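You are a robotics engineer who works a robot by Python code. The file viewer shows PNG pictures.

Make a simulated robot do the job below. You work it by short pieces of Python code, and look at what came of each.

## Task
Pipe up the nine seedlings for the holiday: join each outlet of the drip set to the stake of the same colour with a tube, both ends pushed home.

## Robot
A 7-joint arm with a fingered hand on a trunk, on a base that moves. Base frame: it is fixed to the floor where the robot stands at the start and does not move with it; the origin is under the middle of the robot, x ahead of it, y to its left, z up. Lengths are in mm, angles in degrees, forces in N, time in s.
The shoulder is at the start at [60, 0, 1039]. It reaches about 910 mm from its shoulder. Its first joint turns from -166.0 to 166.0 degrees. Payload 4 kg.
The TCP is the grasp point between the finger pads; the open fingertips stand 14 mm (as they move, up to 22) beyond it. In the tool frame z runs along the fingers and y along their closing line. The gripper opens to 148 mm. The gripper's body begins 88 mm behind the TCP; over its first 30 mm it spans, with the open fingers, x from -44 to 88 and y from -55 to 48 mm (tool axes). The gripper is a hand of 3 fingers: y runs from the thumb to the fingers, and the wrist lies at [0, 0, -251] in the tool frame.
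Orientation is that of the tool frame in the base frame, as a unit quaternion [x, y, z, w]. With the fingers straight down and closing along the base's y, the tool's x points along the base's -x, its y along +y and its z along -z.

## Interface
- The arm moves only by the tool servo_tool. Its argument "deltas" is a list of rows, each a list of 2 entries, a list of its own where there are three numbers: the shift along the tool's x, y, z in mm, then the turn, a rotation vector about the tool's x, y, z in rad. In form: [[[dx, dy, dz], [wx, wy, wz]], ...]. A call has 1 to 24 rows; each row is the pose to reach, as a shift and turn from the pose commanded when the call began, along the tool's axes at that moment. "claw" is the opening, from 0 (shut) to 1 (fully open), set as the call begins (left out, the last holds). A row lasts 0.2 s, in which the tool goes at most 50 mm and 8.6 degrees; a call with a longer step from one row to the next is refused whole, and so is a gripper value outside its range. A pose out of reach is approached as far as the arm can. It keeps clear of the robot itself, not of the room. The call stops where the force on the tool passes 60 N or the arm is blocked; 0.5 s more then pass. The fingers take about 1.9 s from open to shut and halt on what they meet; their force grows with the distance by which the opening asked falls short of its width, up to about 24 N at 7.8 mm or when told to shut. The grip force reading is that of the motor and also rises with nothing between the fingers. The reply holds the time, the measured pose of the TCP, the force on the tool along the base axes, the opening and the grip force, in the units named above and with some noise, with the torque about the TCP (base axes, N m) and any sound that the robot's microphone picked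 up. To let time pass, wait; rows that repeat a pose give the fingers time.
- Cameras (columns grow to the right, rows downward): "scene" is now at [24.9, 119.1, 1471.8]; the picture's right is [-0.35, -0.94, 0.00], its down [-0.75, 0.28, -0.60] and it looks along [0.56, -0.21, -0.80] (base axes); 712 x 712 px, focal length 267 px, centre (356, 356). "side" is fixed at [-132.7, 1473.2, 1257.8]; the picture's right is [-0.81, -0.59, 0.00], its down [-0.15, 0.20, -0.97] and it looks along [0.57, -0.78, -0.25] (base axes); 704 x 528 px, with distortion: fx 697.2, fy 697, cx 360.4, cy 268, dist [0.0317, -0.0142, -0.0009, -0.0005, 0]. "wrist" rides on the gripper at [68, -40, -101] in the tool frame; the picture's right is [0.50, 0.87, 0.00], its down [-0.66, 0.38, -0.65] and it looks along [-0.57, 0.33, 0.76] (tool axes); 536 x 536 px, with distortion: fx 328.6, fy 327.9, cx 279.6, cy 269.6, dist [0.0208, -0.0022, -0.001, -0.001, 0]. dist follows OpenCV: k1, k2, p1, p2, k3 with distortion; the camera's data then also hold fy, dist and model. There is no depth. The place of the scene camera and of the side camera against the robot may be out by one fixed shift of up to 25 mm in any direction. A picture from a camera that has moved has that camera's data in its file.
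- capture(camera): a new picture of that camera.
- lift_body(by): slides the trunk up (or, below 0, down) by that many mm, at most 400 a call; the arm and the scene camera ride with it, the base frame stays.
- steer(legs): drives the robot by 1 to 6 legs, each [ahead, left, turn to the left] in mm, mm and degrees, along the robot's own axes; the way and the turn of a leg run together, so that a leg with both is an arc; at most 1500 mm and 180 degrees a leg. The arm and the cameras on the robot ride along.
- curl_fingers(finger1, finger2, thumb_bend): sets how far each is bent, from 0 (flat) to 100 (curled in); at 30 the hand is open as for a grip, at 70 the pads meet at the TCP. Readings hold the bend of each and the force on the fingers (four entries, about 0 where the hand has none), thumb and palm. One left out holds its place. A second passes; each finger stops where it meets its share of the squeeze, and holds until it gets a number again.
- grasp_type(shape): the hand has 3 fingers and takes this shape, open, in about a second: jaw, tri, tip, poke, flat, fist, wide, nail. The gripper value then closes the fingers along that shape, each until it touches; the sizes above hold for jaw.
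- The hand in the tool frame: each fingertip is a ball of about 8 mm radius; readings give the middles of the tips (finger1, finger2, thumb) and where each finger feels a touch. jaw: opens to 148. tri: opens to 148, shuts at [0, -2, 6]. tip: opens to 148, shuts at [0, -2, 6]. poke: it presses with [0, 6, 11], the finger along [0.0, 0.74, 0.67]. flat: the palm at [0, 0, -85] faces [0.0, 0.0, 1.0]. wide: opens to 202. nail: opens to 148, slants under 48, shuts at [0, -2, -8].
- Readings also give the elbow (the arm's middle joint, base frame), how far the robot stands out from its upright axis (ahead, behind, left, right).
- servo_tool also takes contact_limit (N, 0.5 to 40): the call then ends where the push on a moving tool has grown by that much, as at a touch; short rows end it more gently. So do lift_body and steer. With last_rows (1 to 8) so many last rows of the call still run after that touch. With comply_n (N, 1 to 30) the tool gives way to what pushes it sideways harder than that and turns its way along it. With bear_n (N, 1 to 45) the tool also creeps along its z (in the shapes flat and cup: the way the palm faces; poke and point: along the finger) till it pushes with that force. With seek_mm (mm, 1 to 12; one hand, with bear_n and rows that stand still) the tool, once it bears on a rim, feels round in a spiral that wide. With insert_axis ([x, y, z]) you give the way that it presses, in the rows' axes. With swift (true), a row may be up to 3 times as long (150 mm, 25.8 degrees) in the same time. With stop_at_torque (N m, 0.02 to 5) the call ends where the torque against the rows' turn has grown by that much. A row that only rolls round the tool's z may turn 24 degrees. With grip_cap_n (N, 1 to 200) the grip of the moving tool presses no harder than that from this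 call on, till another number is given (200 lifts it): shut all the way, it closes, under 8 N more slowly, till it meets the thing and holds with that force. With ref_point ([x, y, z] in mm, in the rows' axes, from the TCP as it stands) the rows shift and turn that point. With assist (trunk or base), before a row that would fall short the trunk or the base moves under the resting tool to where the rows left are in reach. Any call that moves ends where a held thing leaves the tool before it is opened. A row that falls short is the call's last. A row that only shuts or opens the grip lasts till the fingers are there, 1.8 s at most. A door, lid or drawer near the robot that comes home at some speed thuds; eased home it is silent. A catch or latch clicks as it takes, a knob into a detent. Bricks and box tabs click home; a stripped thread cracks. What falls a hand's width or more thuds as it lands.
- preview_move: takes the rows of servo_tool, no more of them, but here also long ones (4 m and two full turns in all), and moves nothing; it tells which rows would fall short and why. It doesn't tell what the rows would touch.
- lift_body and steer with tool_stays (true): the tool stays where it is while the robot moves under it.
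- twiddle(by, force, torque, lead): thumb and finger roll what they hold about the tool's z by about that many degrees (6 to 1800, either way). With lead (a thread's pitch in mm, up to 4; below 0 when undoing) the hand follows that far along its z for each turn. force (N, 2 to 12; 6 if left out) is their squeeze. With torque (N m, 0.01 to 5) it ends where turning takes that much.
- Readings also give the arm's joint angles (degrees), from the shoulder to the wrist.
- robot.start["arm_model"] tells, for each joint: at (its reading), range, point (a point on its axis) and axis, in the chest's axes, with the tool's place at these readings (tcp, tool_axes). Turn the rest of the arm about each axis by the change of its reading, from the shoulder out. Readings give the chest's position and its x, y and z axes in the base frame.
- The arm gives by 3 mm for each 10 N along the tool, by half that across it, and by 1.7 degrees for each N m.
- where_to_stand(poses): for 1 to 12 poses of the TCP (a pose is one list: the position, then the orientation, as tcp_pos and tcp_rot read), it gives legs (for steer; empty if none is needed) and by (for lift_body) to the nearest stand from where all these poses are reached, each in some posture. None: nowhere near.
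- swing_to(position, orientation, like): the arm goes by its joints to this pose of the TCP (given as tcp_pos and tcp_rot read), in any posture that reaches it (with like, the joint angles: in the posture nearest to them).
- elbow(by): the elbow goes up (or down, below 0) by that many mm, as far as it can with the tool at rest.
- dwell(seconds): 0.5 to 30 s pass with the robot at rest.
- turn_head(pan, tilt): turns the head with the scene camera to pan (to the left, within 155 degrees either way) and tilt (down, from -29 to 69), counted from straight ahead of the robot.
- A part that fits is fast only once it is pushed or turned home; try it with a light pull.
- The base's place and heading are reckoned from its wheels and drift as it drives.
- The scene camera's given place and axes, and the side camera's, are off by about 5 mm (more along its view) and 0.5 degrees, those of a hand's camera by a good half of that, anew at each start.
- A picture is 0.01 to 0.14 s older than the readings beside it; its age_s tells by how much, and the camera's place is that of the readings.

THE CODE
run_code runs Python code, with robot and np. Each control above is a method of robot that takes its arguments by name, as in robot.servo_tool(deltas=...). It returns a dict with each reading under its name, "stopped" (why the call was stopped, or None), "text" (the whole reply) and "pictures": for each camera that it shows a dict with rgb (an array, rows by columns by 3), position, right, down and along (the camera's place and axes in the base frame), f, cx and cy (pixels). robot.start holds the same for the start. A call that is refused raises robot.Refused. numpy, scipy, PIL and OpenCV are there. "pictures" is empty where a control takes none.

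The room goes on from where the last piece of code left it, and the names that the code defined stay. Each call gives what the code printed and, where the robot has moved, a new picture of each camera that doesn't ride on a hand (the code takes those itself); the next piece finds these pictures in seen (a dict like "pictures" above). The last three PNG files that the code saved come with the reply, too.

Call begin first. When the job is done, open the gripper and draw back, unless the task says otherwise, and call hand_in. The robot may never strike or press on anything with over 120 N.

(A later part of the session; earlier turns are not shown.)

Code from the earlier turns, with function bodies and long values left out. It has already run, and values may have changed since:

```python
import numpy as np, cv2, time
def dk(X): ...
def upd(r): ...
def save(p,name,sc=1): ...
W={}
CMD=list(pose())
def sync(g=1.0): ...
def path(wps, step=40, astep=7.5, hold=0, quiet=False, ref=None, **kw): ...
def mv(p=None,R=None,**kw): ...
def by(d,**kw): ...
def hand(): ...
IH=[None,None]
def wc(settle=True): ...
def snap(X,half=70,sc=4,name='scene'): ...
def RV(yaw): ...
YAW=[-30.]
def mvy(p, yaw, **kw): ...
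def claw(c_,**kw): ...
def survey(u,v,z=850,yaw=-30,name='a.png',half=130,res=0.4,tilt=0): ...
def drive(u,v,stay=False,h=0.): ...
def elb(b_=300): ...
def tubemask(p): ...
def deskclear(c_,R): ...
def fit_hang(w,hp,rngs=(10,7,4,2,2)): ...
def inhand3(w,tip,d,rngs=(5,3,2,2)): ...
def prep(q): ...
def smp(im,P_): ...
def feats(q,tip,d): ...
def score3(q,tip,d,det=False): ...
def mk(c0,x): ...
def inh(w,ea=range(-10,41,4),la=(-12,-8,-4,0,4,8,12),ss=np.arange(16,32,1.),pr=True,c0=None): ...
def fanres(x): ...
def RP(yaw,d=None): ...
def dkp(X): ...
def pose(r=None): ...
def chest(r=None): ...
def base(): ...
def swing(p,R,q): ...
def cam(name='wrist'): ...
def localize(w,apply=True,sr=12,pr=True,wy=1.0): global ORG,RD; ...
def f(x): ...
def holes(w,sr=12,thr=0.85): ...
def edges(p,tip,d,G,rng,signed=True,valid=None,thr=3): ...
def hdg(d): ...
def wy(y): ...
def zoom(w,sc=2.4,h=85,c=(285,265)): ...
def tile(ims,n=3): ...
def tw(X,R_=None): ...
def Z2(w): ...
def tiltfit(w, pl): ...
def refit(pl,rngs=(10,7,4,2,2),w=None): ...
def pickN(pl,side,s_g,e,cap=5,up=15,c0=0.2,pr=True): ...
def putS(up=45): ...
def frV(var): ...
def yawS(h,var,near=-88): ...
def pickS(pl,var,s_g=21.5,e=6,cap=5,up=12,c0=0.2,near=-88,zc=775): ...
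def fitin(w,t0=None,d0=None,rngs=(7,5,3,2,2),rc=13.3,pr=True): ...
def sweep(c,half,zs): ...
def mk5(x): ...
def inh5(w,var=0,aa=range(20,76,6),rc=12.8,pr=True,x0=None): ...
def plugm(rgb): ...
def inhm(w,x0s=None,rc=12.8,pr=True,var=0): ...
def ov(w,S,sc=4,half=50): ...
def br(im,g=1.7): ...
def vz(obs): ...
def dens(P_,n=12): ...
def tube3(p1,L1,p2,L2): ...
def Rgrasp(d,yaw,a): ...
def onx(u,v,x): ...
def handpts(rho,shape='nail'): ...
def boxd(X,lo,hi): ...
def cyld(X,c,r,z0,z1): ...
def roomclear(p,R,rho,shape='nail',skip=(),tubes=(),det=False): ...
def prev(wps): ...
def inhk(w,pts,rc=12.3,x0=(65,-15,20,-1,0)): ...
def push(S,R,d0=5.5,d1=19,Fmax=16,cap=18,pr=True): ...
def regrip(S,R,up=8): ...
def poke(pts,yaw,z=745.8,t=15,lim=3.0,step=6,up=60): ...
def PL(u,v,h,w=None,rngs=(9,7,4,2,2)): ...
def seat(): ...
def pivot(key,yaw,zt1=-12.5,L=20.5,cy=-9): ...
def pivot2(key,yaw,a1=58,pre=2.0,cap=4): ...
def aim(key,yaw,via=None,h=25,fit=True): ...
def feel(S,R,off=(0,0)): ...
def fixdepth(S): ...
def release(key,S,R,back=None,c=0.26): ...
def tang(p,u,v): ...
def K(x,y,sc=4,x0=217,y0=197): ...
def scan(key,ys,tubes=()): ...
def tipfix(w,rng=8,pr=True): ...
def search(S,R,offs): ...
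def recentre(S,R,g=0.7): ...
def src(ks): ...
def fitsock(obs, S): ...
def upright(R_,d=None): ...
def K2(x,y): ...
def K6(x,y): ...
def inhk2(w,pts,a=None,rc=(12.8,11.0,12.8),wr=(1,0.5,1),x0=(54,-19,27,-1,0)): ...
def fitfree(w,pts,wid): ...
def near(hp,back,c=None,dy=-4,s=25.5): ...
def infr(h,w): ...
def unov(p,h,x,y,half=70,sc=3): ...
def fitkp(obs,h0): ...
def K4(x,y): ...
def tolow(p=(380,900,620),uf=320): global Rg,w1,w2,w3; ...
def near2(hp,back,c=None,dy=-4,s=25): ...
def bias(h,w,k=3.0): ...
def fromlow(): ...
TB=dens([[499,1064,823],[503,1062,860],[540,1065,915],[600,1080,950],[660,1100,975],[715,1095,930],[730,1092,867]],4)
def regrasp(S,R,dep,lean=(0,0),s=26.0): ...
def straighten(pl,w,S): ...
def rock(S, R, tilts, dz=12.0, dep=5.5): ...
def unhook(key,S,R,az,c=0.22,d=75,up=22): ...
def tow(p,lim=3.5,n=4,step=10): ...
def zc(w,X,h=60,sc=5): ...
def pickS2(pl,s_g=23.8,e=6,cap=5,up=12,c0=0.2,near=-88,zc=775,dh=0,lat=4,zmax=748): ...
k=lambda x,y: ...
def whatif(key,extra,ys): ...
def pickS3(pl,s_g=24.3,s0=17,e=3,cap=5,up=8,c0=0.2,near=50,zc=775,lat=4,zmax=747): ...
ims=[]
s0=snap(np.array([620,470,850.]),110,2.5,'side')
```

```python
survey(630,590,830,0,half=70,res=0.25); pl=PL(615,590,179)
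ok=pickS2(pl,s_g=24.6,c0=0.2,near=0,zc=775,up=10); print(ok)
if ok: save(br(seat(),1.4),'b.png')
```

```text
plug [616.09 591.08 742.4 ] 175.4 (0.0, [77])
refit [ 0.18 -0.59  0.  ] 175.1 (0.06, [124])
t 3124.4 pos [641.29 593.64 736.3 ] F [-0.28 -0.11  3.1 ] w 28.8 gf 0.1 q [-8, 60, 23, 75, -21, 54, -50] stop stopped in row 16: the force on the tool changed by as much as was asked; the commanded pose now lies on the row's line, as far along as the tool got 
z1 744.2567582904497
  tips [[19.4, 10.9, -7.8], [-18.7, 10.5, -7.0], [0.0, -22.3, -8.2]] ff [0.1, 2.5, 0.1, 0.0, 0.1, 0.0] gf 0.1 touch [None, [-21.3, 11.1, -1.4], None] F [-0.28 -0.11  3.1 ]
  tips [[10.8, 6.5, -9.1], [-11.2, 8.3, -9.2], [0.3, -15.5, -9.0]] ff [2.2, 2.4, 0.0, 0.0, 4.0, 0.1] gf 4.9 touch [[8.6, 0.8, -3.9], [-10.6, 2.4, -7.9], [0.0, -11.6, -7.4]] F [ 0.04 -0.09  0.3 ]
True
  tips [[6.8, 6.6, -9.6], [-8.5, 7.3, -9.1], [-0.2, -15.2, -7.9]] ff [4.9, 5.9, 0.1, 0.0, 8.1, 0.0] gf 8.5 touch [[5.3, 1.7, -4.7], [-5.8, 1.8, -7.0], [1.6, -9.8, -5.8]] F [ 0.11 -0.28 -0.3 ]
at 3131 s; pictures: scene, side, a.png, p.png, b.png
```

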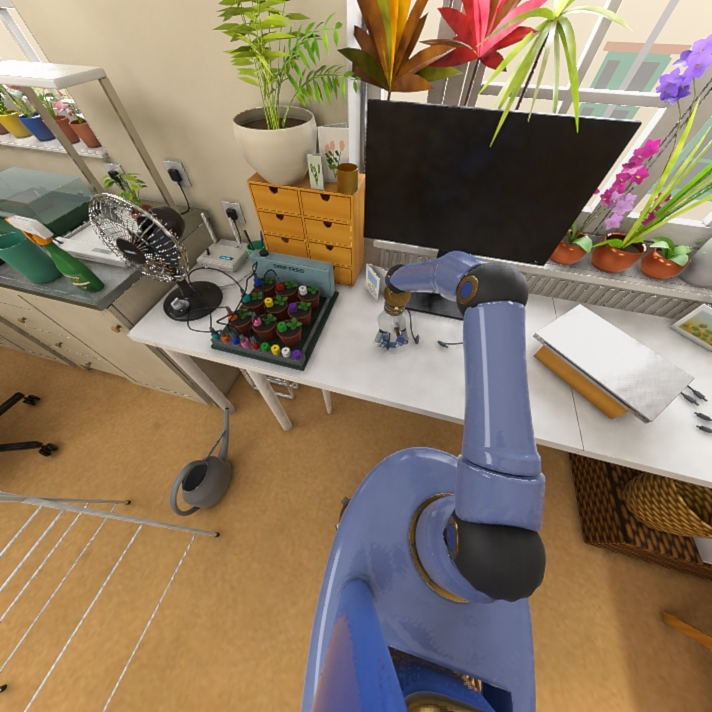

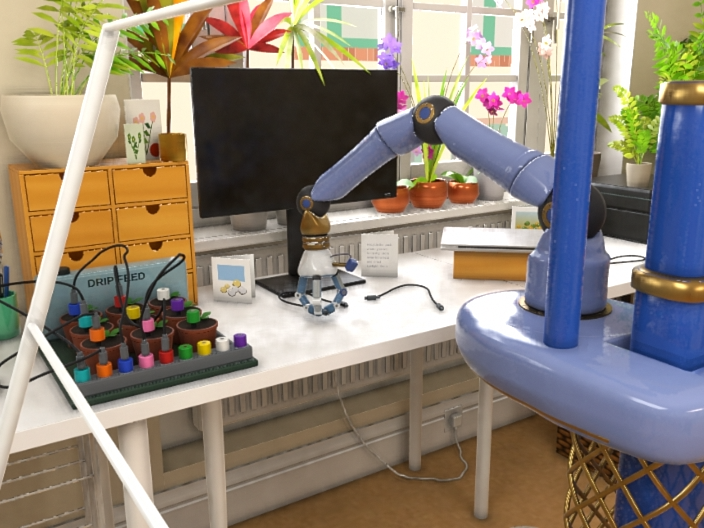

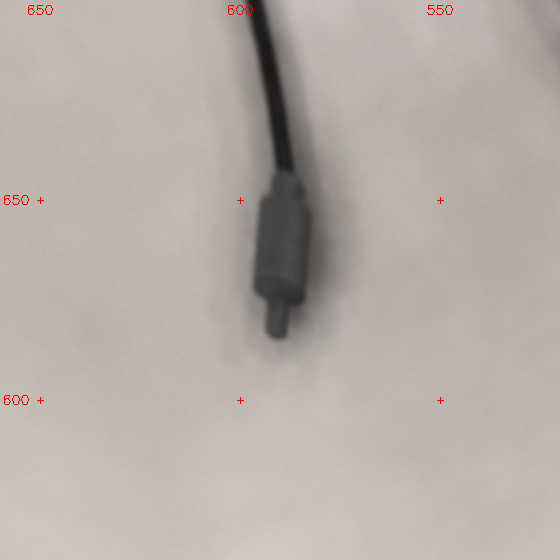

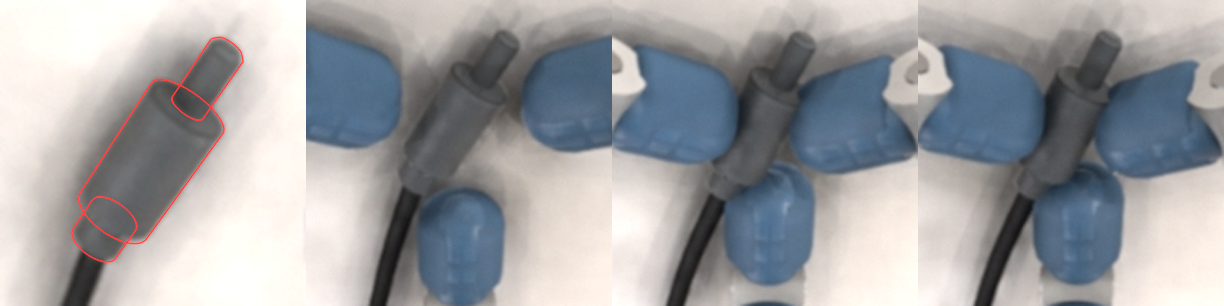

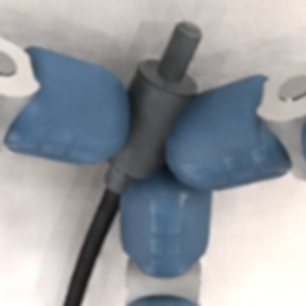

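```python
r=mv([610,640,790],RV(-10),step=12,quiet=True); YAW[0]=-10
r=mvy([590,720,820],-70,step=12,quiet=True); hand()
drive(100,760,stay=True); elb(150)
r=mvy([620,840,890],-80,step=12,quiet=True); hand(); w=wc(); localize(w,sr=16)
save(w,'a.png',1.3)
```

```text
tips [[6.8, 6.6, -9.6], [-8.5, 7.3, -9.1], [-0.2, -15.2, -7.9]] ff [6.1, 7.1, 0.0, 0.0, 9.7, 0.0] gf 8.4 touch [[4.3, 1.8, -4.8], [-6.7, 3.0, -5.8], [1.3, -9.5, -5.9]] F [ 0.06 -0.41  0.  ]
base (array([102.85, 762.48]), 0.569521364609944) None
t 3146.1 pos [589.3  718.23 819.  ] F [0.15 0.17 0.5 ] w 9.5 gf 8.3 q [11, 30, 6, 112, -5, 38, -21] stop None 
  tips [[6.0, 7.3, -10.2], [-8.5, 7.3, -9.1], [-0.2, -15.2, -7.9]] ff [6.5, 6.5, 0.1, 0.0, 9.6, 0.1] gf 8.2 touch [[4.2, 1.8, -4.3], [-5.1, 2.7, -6.1], [0.7, -11.1, -6.2]] F [-0.38 -0.91 -0.1 ]
loc n 1 shift [ 1.88 -4.21  0.   -0.  ] res 0.0
at 3151 s; pictures: scene, side, a.png
```

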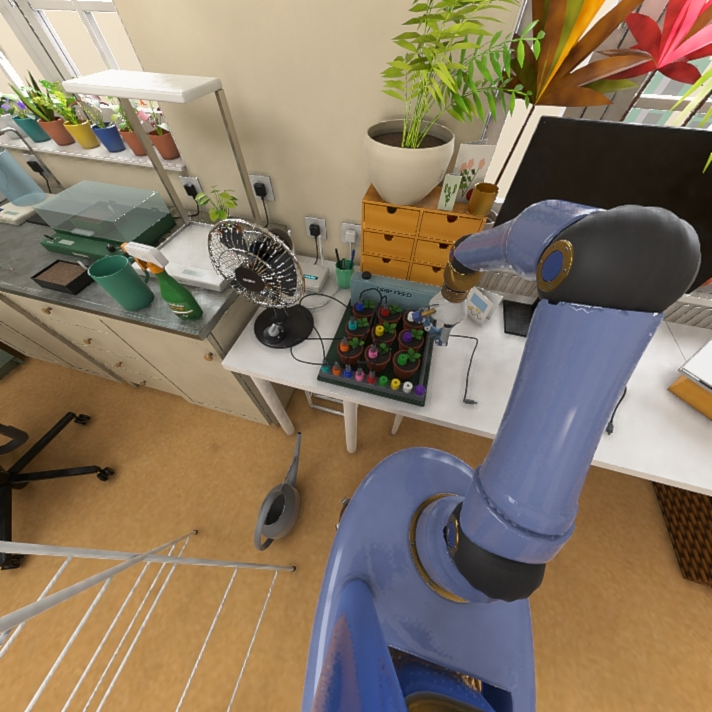

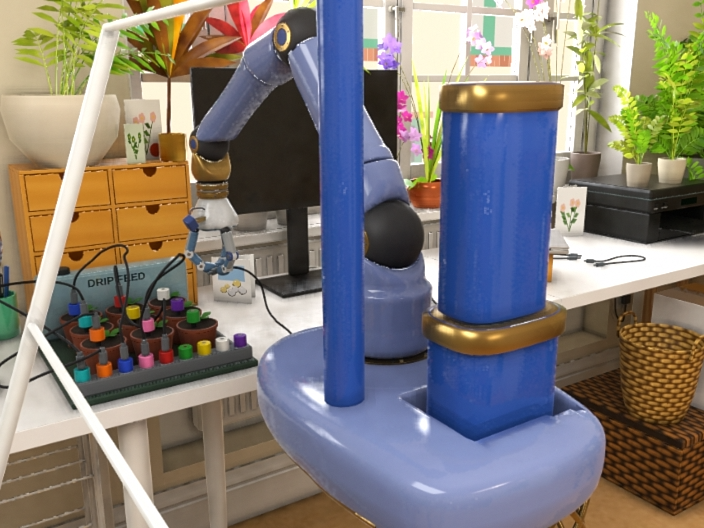

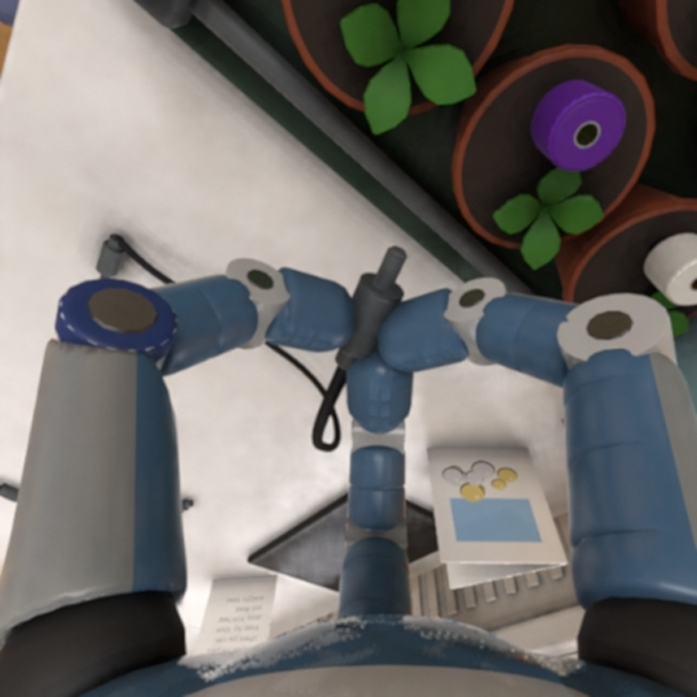

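```python
r=mvy([650,935,885],-85,step=12,quiet=True); w=wc(); localize(w,sr=16)
print(pivot('s_purple',-85,zt1=-14.5)); save(br(zoom(W['p'],4,75,(285,245)),1.6),'a.png')
```

```text
loc n 2 shift [ 0.52  0.2  -0.26 -0.4 ] res 0.06
loc n 3 shift [-0.16 -0.69  0.5   0.13] res 0.25
loc n 2 shift [ 0.33  0.59 -0.27 -0.08] res 0.03
pivot F [3.8, 6.4, 4.6, 5.1, 5.4, -0.1, 0.3]
  tips [[7.8, 7.3, -9.3], [-6.6, 8.1, -9.2], [-0.2, -14.9, -6.9]] ff [2.8, 3.8, 0.0, 0.1, 5.0, 0.0] gf 3.2 touch [[5.0, 1.6, -2.5], [-5.6, 3.5, -8.1], [-0.7, -10.3, -5.0]] F [-0.12  2.88  0.3 ]
  tips [[7.6, 7.6, -9.2], [-7.0, 6.0, -9.2], [-0.2, -14.9, -6.9]] ff [10.8, 10.5, 0.0, 0.1, 13.1, 0.0] gf 12.1 touch [[4.0, 4.3, -2.9], [-3.3, 3.4, -5.9], [0.1, -9.4, -3.4]] F [ 0.26 -0.11 -0.5 ]
inhand tip [21.89 -6.71 11.24] d [ 0.73 -0.08  0.68] x [43.09 -5.96 29.89 -4.4  -0.94] err 36.3 r [13.4 11.2 10.5] s [25.4 35.9 27.8] []
True
at 3173 s; pictures: scene, side, p.png, a.png
```

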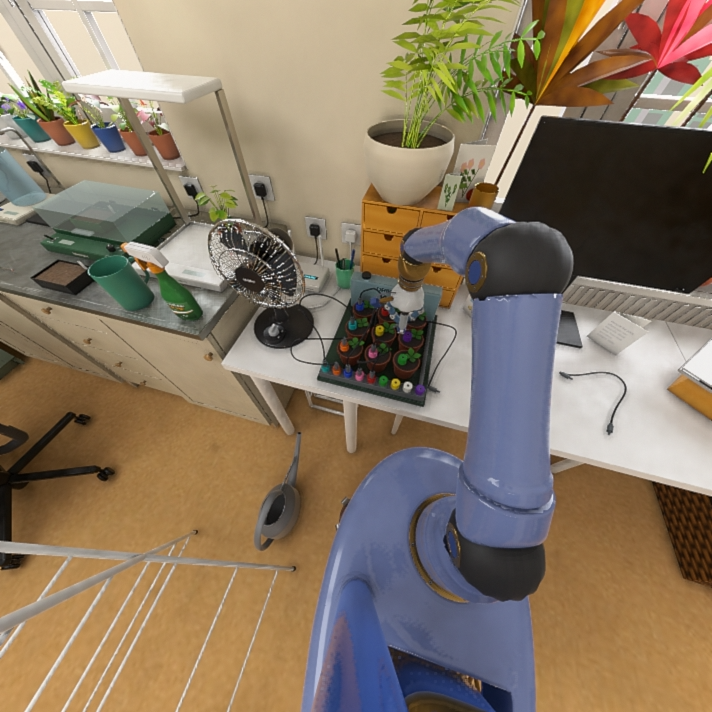

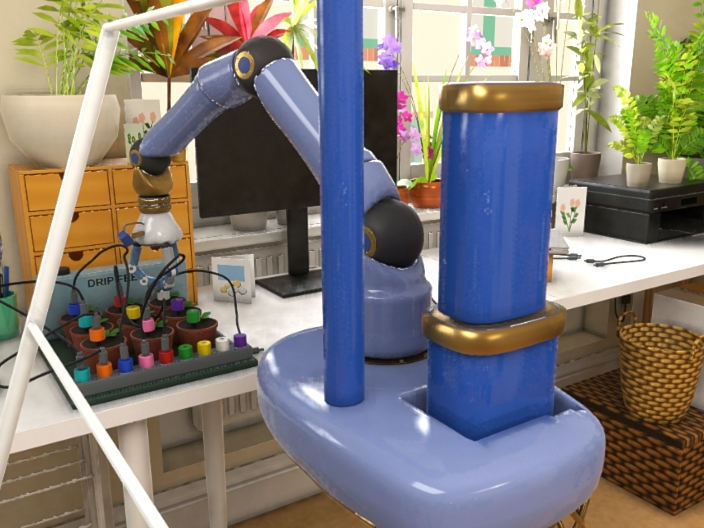

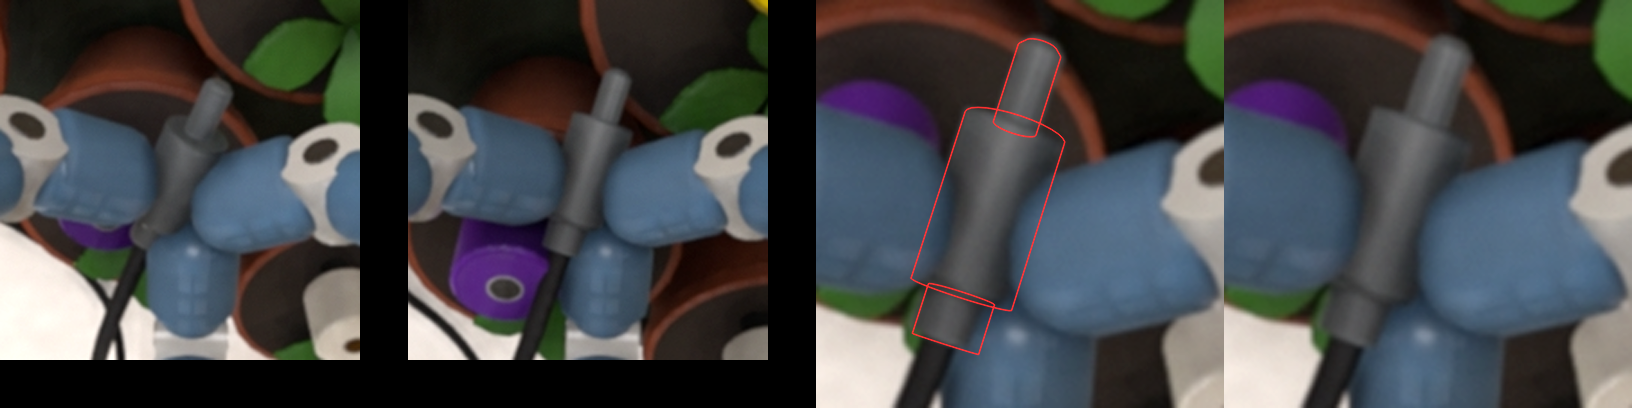

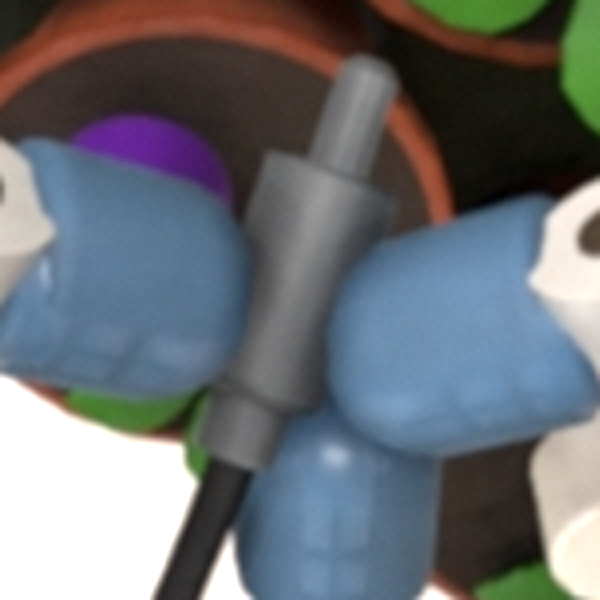

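```python
r=mvy([640,850,910],-85,step=20,quiet=True)
r=mvy([640,660,900],-50,step=20,quiet=True)
drive(0,760,stay=True); s0=snap(np.array([560,700,800.]),100,3,'side'); s1=snap(np.array([560,700,780.]),75,4,'scene'); hand()
save(tile([s0,s1],2),'a.png')
```

```text
base (array([  1.19, 760.65]), 0.919541305606483) None
  tips [[7.6, 7.6, -9.2], [-7.0, 6.0, -9.2], [-0.2, -14.9, -6.9]] ff [11.4, 11.1, 0.0, 0.0, 13.3, 0.1] gf 11.8 touch [[3.9, 3.7, -2.9], [-2.8, 4.3, -5.0], [0.8, -10.4, -4.3]] F [ 0.16  0.39 -0.3 ]
at 3182 s; pictures: scene, side, a.png
```

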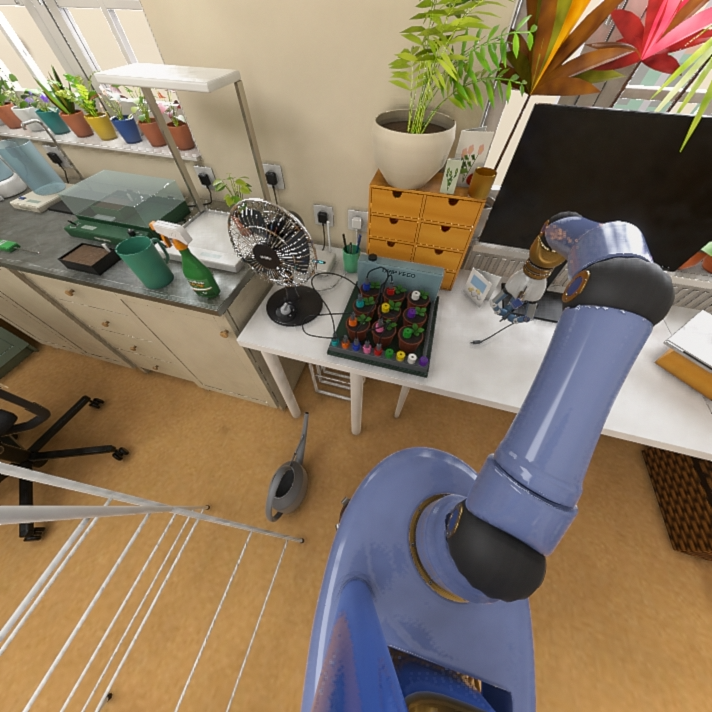

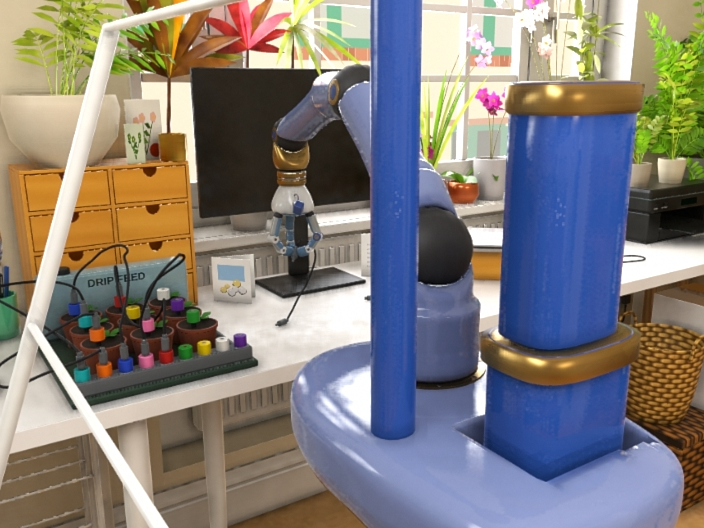

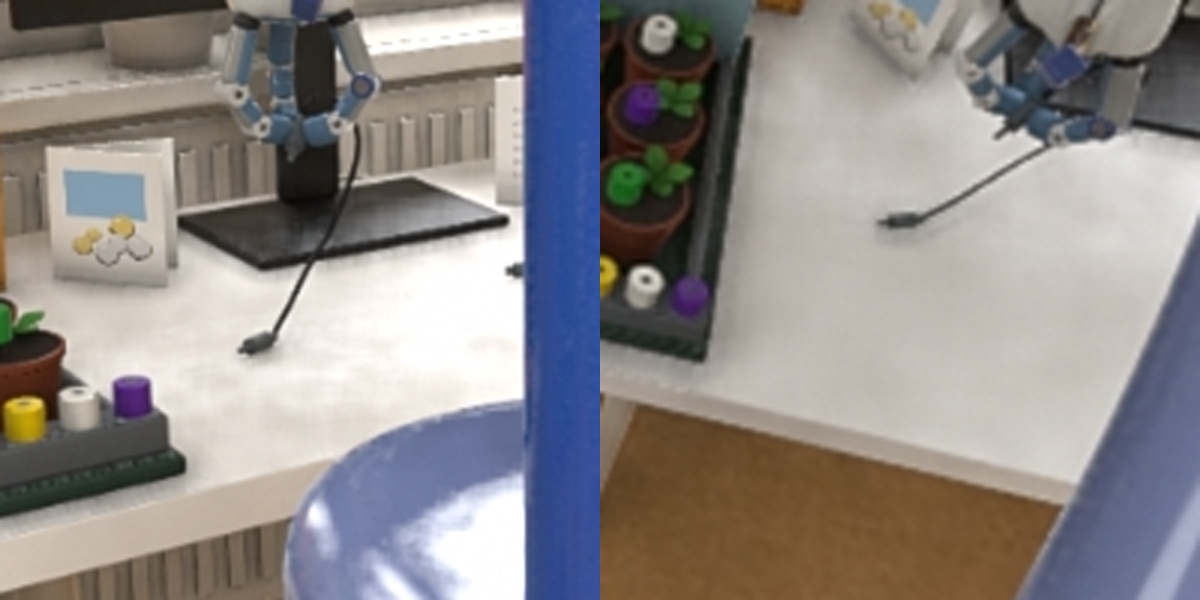

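```python
r=mvy([480,700,900],0,step=15,quiet=True)
r=mvy([385,800,900],5,step=15,quiet=True); r=mv([385,850,850],step=15,quiet=True); s0=snap(np.array([450,850,780.]),110,3,'side')
R=RP(5); YAW[0]=5
prev([(np.array([470,900,830])-R@IH[0],R)])
save(s0,'a.png'); hand()
```

```text
every row is in reach
fingertips at the last pose, as now bent (base frame): [[754.0, 667.0, 856.0], [763.0, 664.0, 866.0], [754.0, 644.0, 858.0]]
  tips [[7.6, 7.6, -9.2], [-7.0, 6.0, -9.2], [-0.2, -14.9, -6.9]] ff [11.9, 10.8, 0.0, 0.0, 13.3, 0.1] gf 11.7 touch [[2.4, 4.2, -2.8], [-3.3, 3.8, -4.2], [0.6, -9.3, -4.1]] F [ 0.84 -0.19  0.5 ]
at 3190 s; pictures: scene, side, a.png
```

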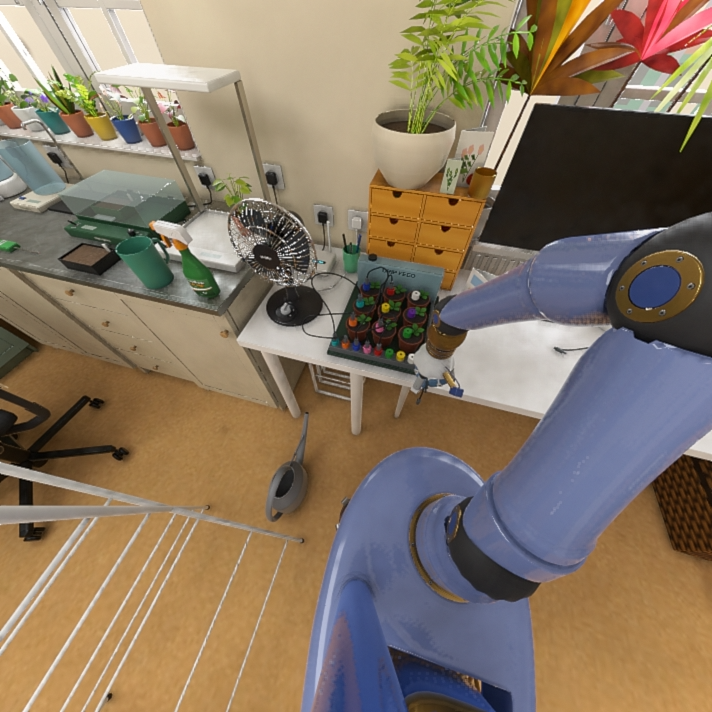

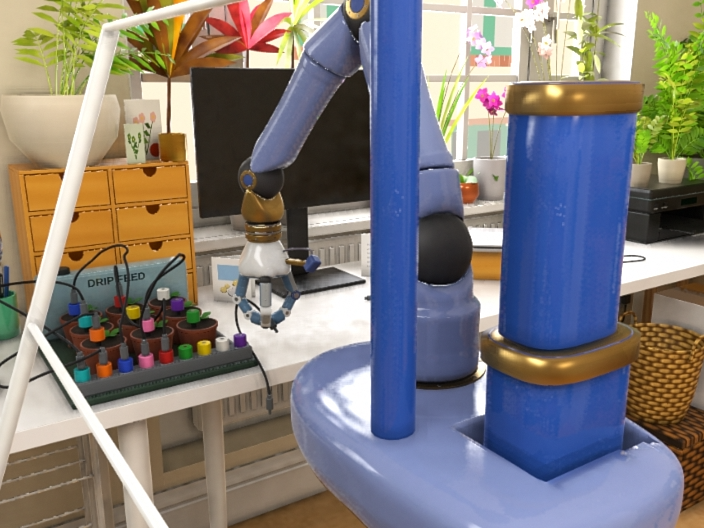

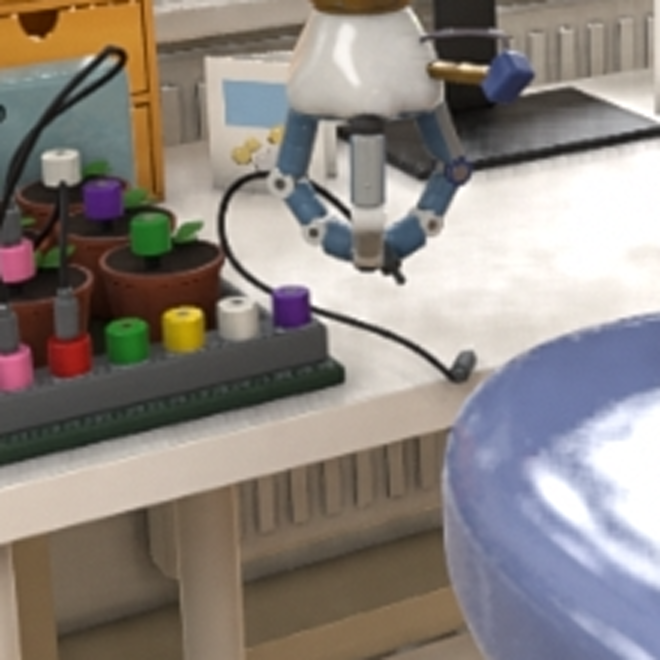

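```python
r=mv([375,860,870],step=15,quiet=True)
drive(-60,760,stay=True)
r=mv(np.array([430,900,850.]),R,ref=IH[0],step=15); s0=snap(np.array([450,900,780.]),110,3,'side')
r=mv(np.array([485,940,835.]),R,ref=IH[0],step=10,contact_limit=3); s1=snap(np.array([450,900,780.]),110,3,'side')
w=wc(); localize(w,sr=16); hand()
save(tile([s0,s1],2),'a.png'); save(br(zoom(w,4,75,(285,245)),1.8),'b.png'); save(w,'c.png',1.2)
```

```text
base (array([-57.71, 759.52]), 0.5195413056064808) None
t 3197.1 pos [435.12 904.3  873.42] F [-0.18  0.68 -0.9 ] w 8.0 gf 11.9 q [-78, 34, -61, 143, -25, -30, -33] stop None 
t 3200.6 pos [492.42 942.8  858.82] F [-0.79 -0.44 -1.  ] w 8.0 gf 12.3 q [-70, 40, -52, 130, -26, -25, -28] stop None 
loc n 3 shift [ 0.46  0.25  1.51 -0.1 ] res 0.15
  tips [[7.6, 7.6, -9.2], [-7.0, 6.0, -9.2], [-0.2, -14.1, -7.5]] ff [10.9, 11.2, 0.0, 0.1, 12.5, 0.0] gf 12.5 touch [[3.0, 3.9, -4.6], [-2.8, 3.5, -5.7], [0.2, -10.1, -5.5]] F [ 0.   0.  -0.2]
at 3201 s; pictures: scene, side, a.png, b.png, c.png
```

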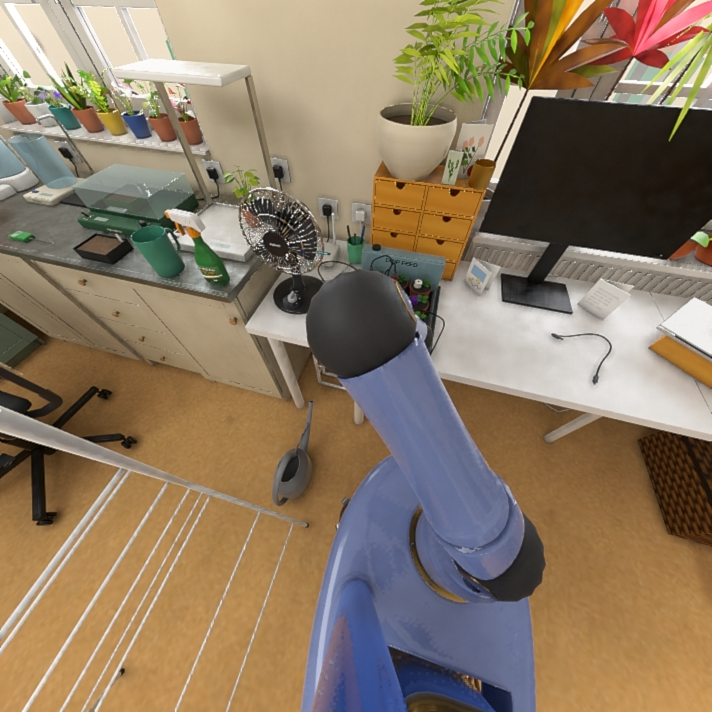

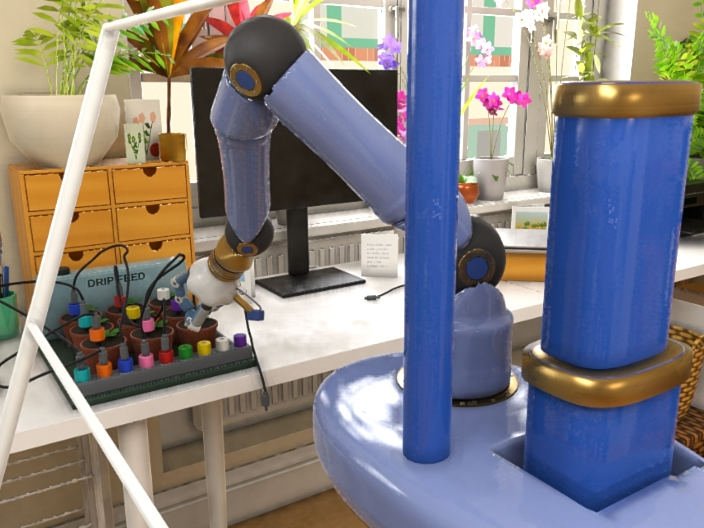

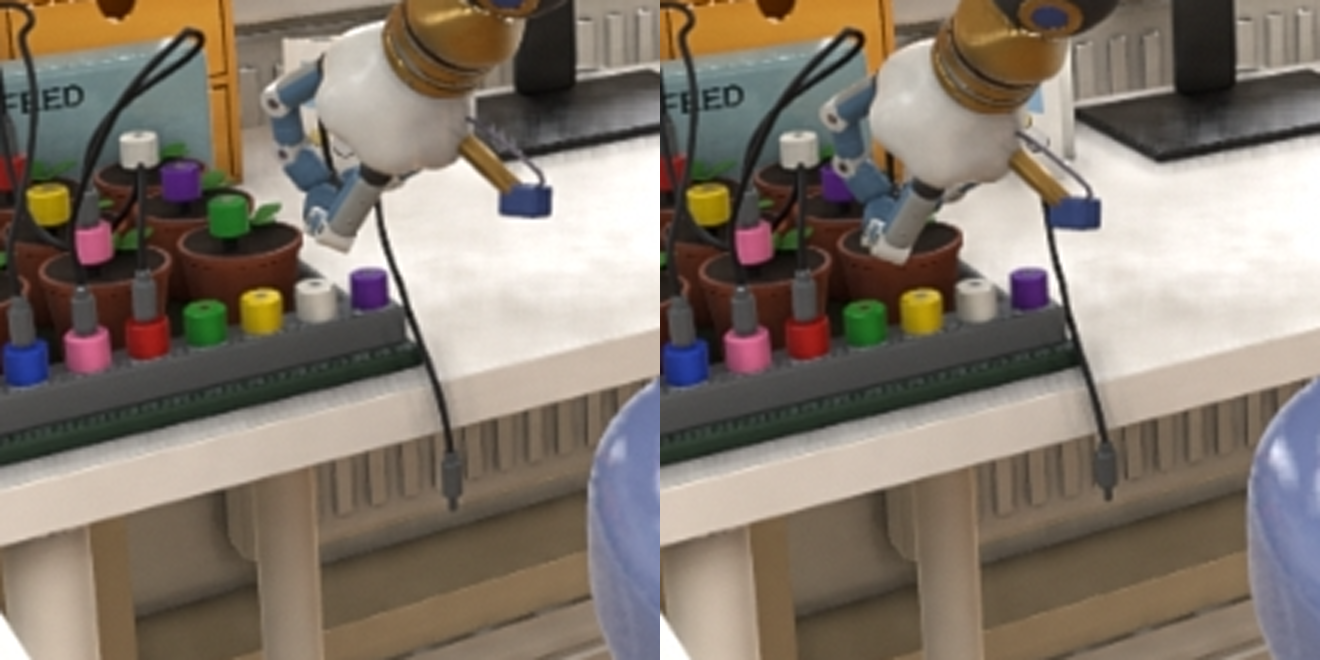

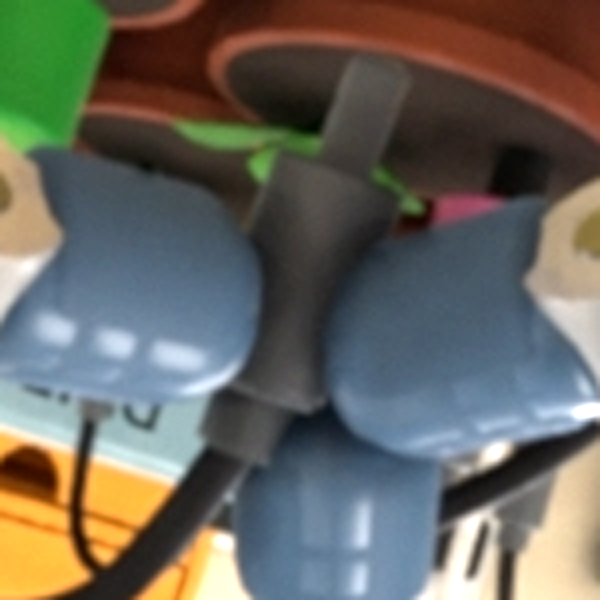

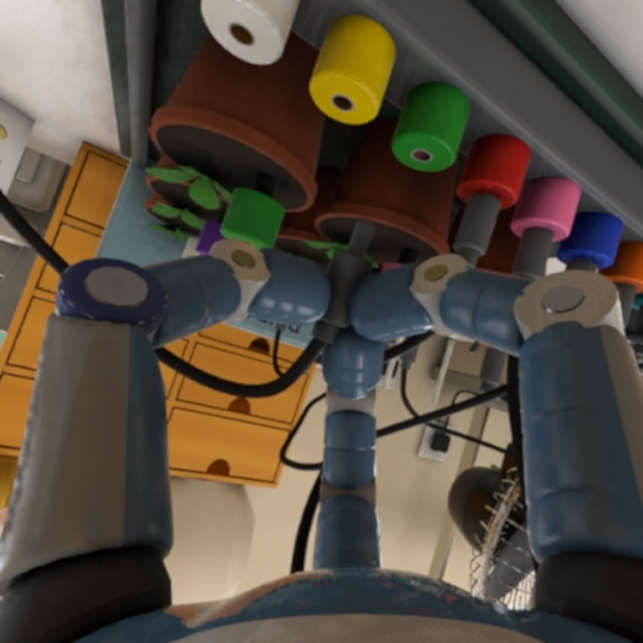

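```python
im0=inhk2(w,[(0.5,K4(378,65)),(32.3,K4(270,392)),(38.6,K4(240,450))],a=35,rc=(12,11,11.5),wr=(1,0.5,1),x0=(38,-7,28,-4,-2))
scan('o_green',[-5,0,5,10,15],tubes=[TB])
S,R,im=aim('o_green',3,h=18)
e,im2=feel(S,R)
save(np.hstack([im,im2]),'a.png'); save(br(im0,1.7),'b.png')
```

```text
inhand tip [23.5  -6.19 11.  ] d [ 0.81 -0.09  0.58] x [35.36 -6.59 30.9  -3.46  1.99] res [ 0.5 -0.2 -0.9 -0.5  1.   0.8  1.5 -1.1 -0.7  0.2] s [25.9 37.5 29.2] r [13.5  8.8 10.8] dist 125.2
[(-5, 4.4, 'o_red', 4, 1.2), (0, 5.9, 'plugo_red', 17, 3.2), (5, 4.8, 'plugo_red', 17, 4.9), (10, 3.8, 'plugo_red', 17, 3.4), (15, 3.1, 'plugo_red', 17, 2.0)]
clear (5.2, 'plugo_red', 17)
loc n 2 shift [ 0.27  0.03 -0.58 -0.03] res 0.04
loc n 2 shift [ 2.81  0.32 -0.08  0.02] res 0.03
  tips [[6.4, 7.3, -9.9], [-7.4, 8.5, -8.8], [-0.1, -13.9, -7.2]] ff [8.5, 11.6, 0.0, 0.0, 12.8, 0.0] gf 12.0 touch [[1.6, 2.9, -7.1], [-4.1, 3.2, -5.2], [-0.3, -9.5, -6.2]] F [ 0.02 -0.32 -0.4 ]
t 3211.4 pos [502.1  963.2  818.66] F [ 0.32 -0.51  1.8 ] w 8.0 gf 12.1 q [-76, 57, -54, 128, -8, -36, -26] stop stopped in row 7: the force on the tool changed by as much as was asked; the commanded pose now lies on the row's line, as far along as the tool got 
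tip [-1.45  0.55 -1.53] F [ 0.32 -0.51  1.8 ]
at 3212 s; pictures: scene, side, a.png, b.png
```

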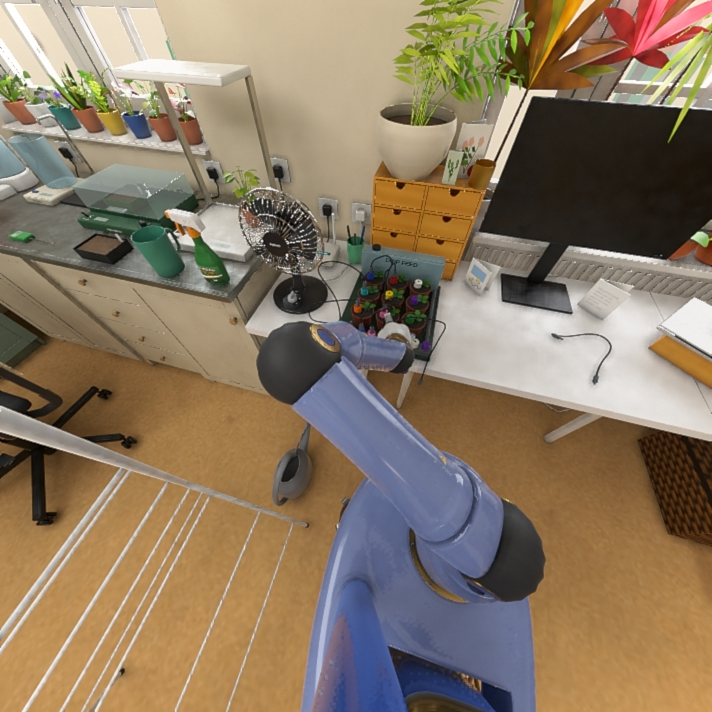

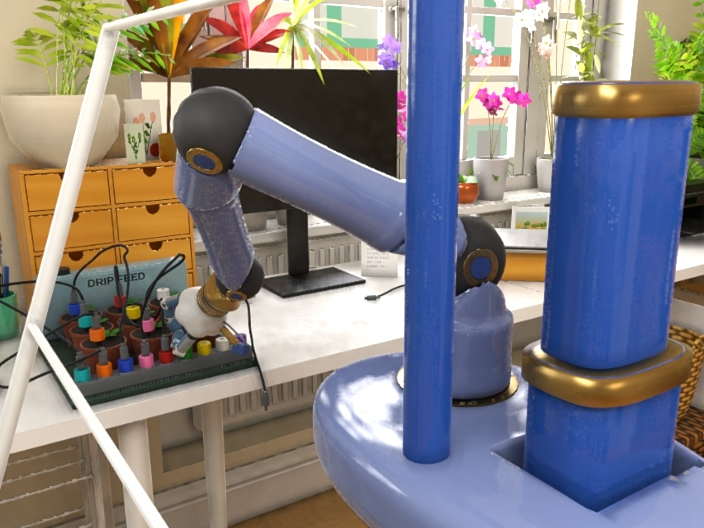

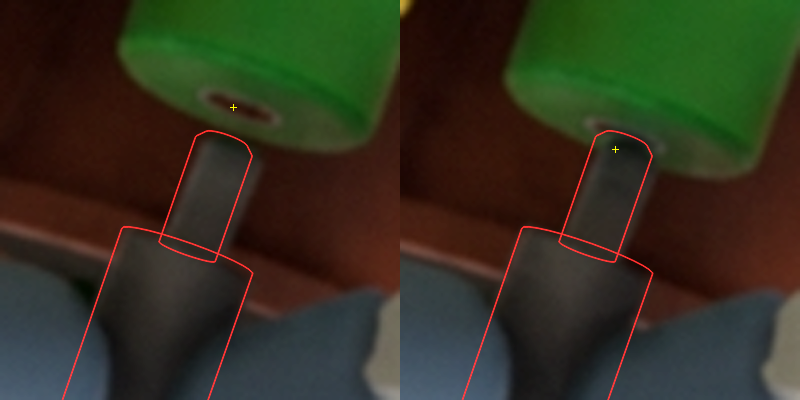

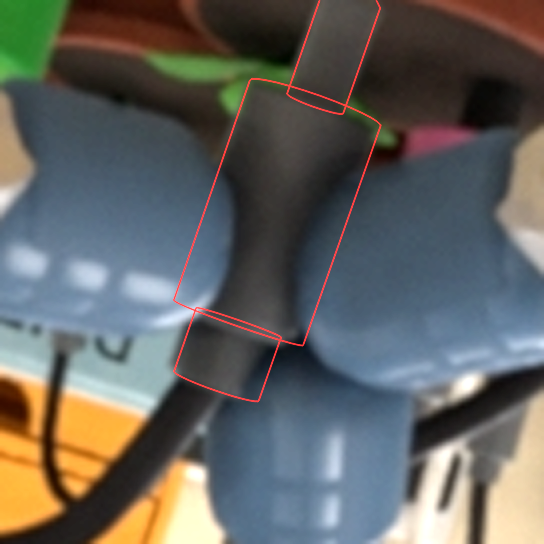

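```python
ok,ims=search(S,R,[(-0.6,2.0),(-0.6,3.8),(-0.6,-1.5)]); print(ok); save(tile(ims,3),'a.png')
```

```text
t 3216.1 pos [506.58 963.13 820.76] F [-0.34  0.29  1.6 ] w 7.8 gf 11.9 q [-74, 57, -53, 127, -9, -35, -26] stop stopped in row 7: the force on the tool changed by as much as was asked; the commanded pose now lies on the row's line, as far along as the tool got 
(-0.6, 2.0) tip [2.88 0.44 0.6 ]
t 3220.3 pos [508.2  963.15 820.86] F [-0.15 -0.93  1.8 ] w 7.8 gf 11.7 q [-74, 57, -53, 127, -9, -36, -26] stop stopped in row 6: the force on the tool changed by as much as was asked; the commanded pose now lies on the row's line, as far along as the tool got 
(-0.6, 3.8) tip [4.7  0.6  0.65]
t 3224.5 pos [501.88 961.92 819.56] F [ 0.52 -0.21  1.3 ] w 7.8 gf 12.2 q [-75, 56, -53, 128, -9, -36, -27] stop stopped in row 5: the force on the tool changed by as much as was asked; the commanded pose now lies on the row's line, as far along as the tool got 
(-0.6, -1.5) tip [-1.79 -0.73 -0.61]
False
at 3226 s; pictures: scene, side, a.png
```

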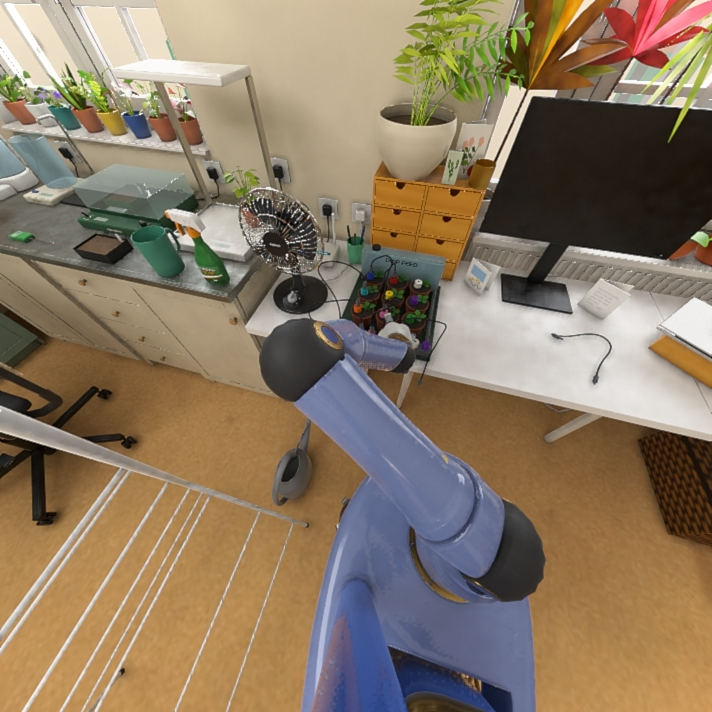

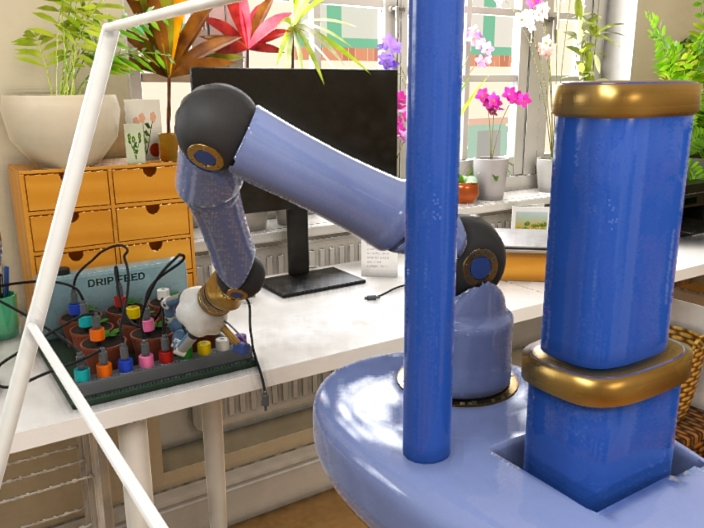

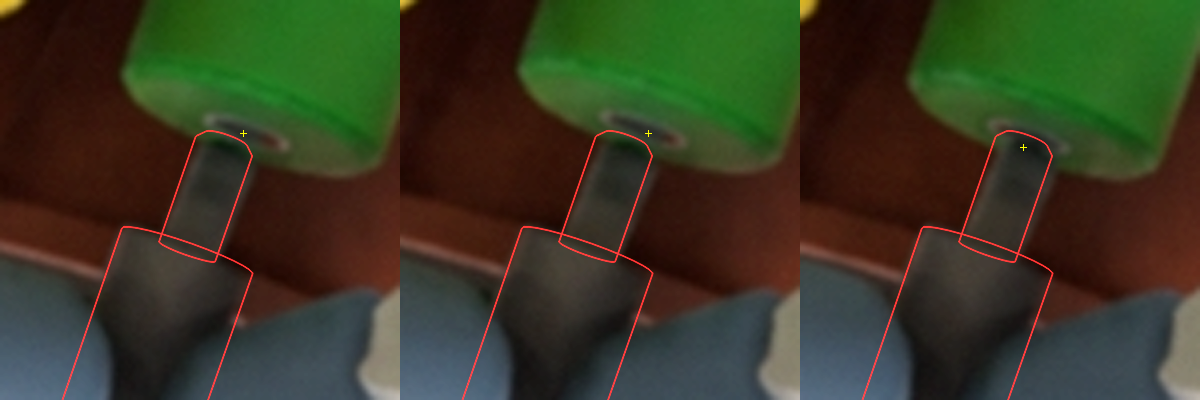

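```python
ok,ims=search(S,R,[(-0.3,-3.3),(-0.3,-5.0)]); print(ok); save(tile(ims,3),'a.png')
```

```text
t 3234.6 pos [499.9  961.74 821.36] F [-0.8  0.1  1.1] w 7.7 gf 11.9 q [-75, 57, -54, 128, -8, -36, -27] stop stopped in row 8: the force on the tool changed by as much as was asked; the commanded pose now lies on the row's line, as far along as the tool got 
(-0.3, -3.3) tip [-3.62 -1.02  1.18]
t 3239.8 pos [500.44 960.45 819.76] F [ 0.59 -0.62  1.3 ] w 7.7 gf 12.2 q [-75, 56, -53, 129, -8, -36, -27] stop stopped in row 5: the force on the tool changed by as much as was asked; the commanded pose now lies on the row's line, as far along as the tool got 
(-0.3, -5.0) tip [-3.15 -2.06 -0.44]
False
at 3242 s; pictures: scene, side, a.png
```

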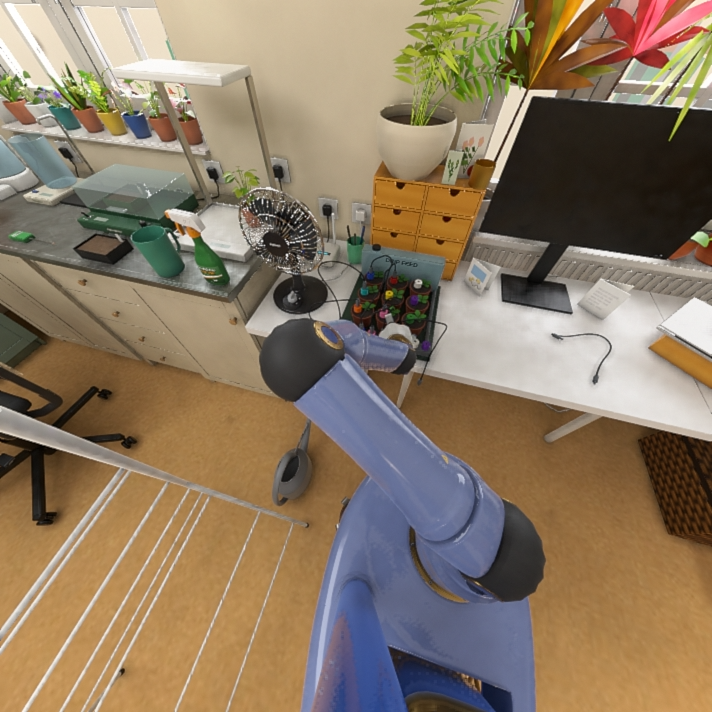

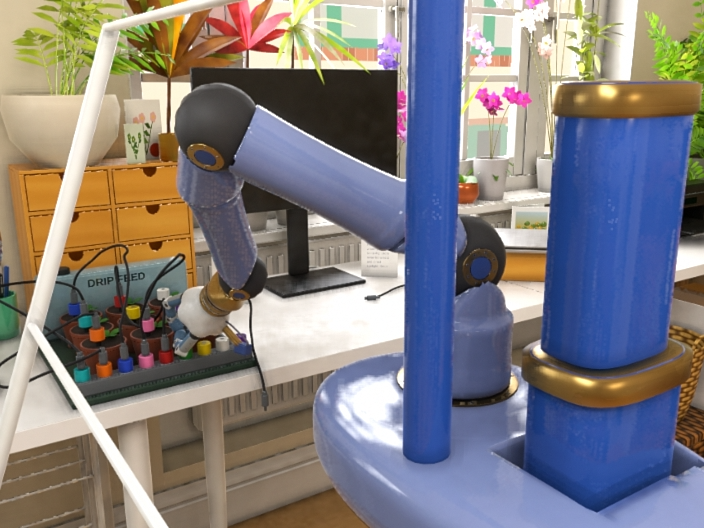

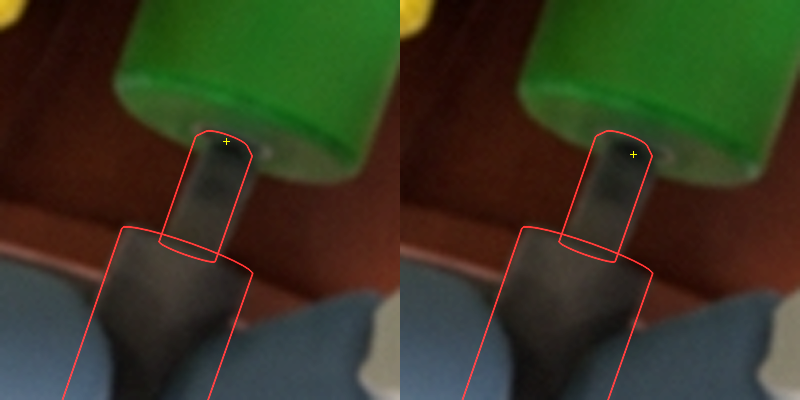

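```python
o=np.array([-1.3,-0.5,0])
mv(np.r_[(CMD[0]+CMD[1]@IH[0])[:2],S[2]+3],R,ref=IH[0],step=3,quiet=True); mv(S+o+[0,0,3],R,ref=IH[0],step=2,hold=1,quiet=True)
ims=[br(ov(wc(),S),1.8)]
for dz in (0,1.5,3,4.5):
    r=mv(S+o+[0,0,-dz],R,ref=IH[0],step=1,hold=2,quiet=True); print(dz,tw(IH[0])-S,dk(r['contact_force'])); ims.append(br(ov(wc(),S),1.8))
    if np.linalg.norm(r['contact_force'])>6: break
hand(); save(tile(ims,3),'a.png')
```

```text
0 [-2.03 -0.53  0.49] [0.55 0.23 2.3 ]
1.5 [-2.37 -0.64  0.08] [ 0.22 -0.78  5.6 ]
3 [-2.46 -1.22 -0.02] [-0.88 -0.48  9.4 ]
  tips [[5.2, 6.7, -11.1], [-7.5, 8.1, -7.9], [-0.1, -13.9, -7.2]] ff [10.6, 15.1, 0.0, 0.0, 14.0, 0.1] gf 12.3 touch [[1.2, 4.2, -5.2], [-4.8, 3.2, -3.0], [0.4, -9.2, -3.9]] F [-0.47 -0.95  8.6 ]
at 3256 s; pictures: scene, side, a.png
```

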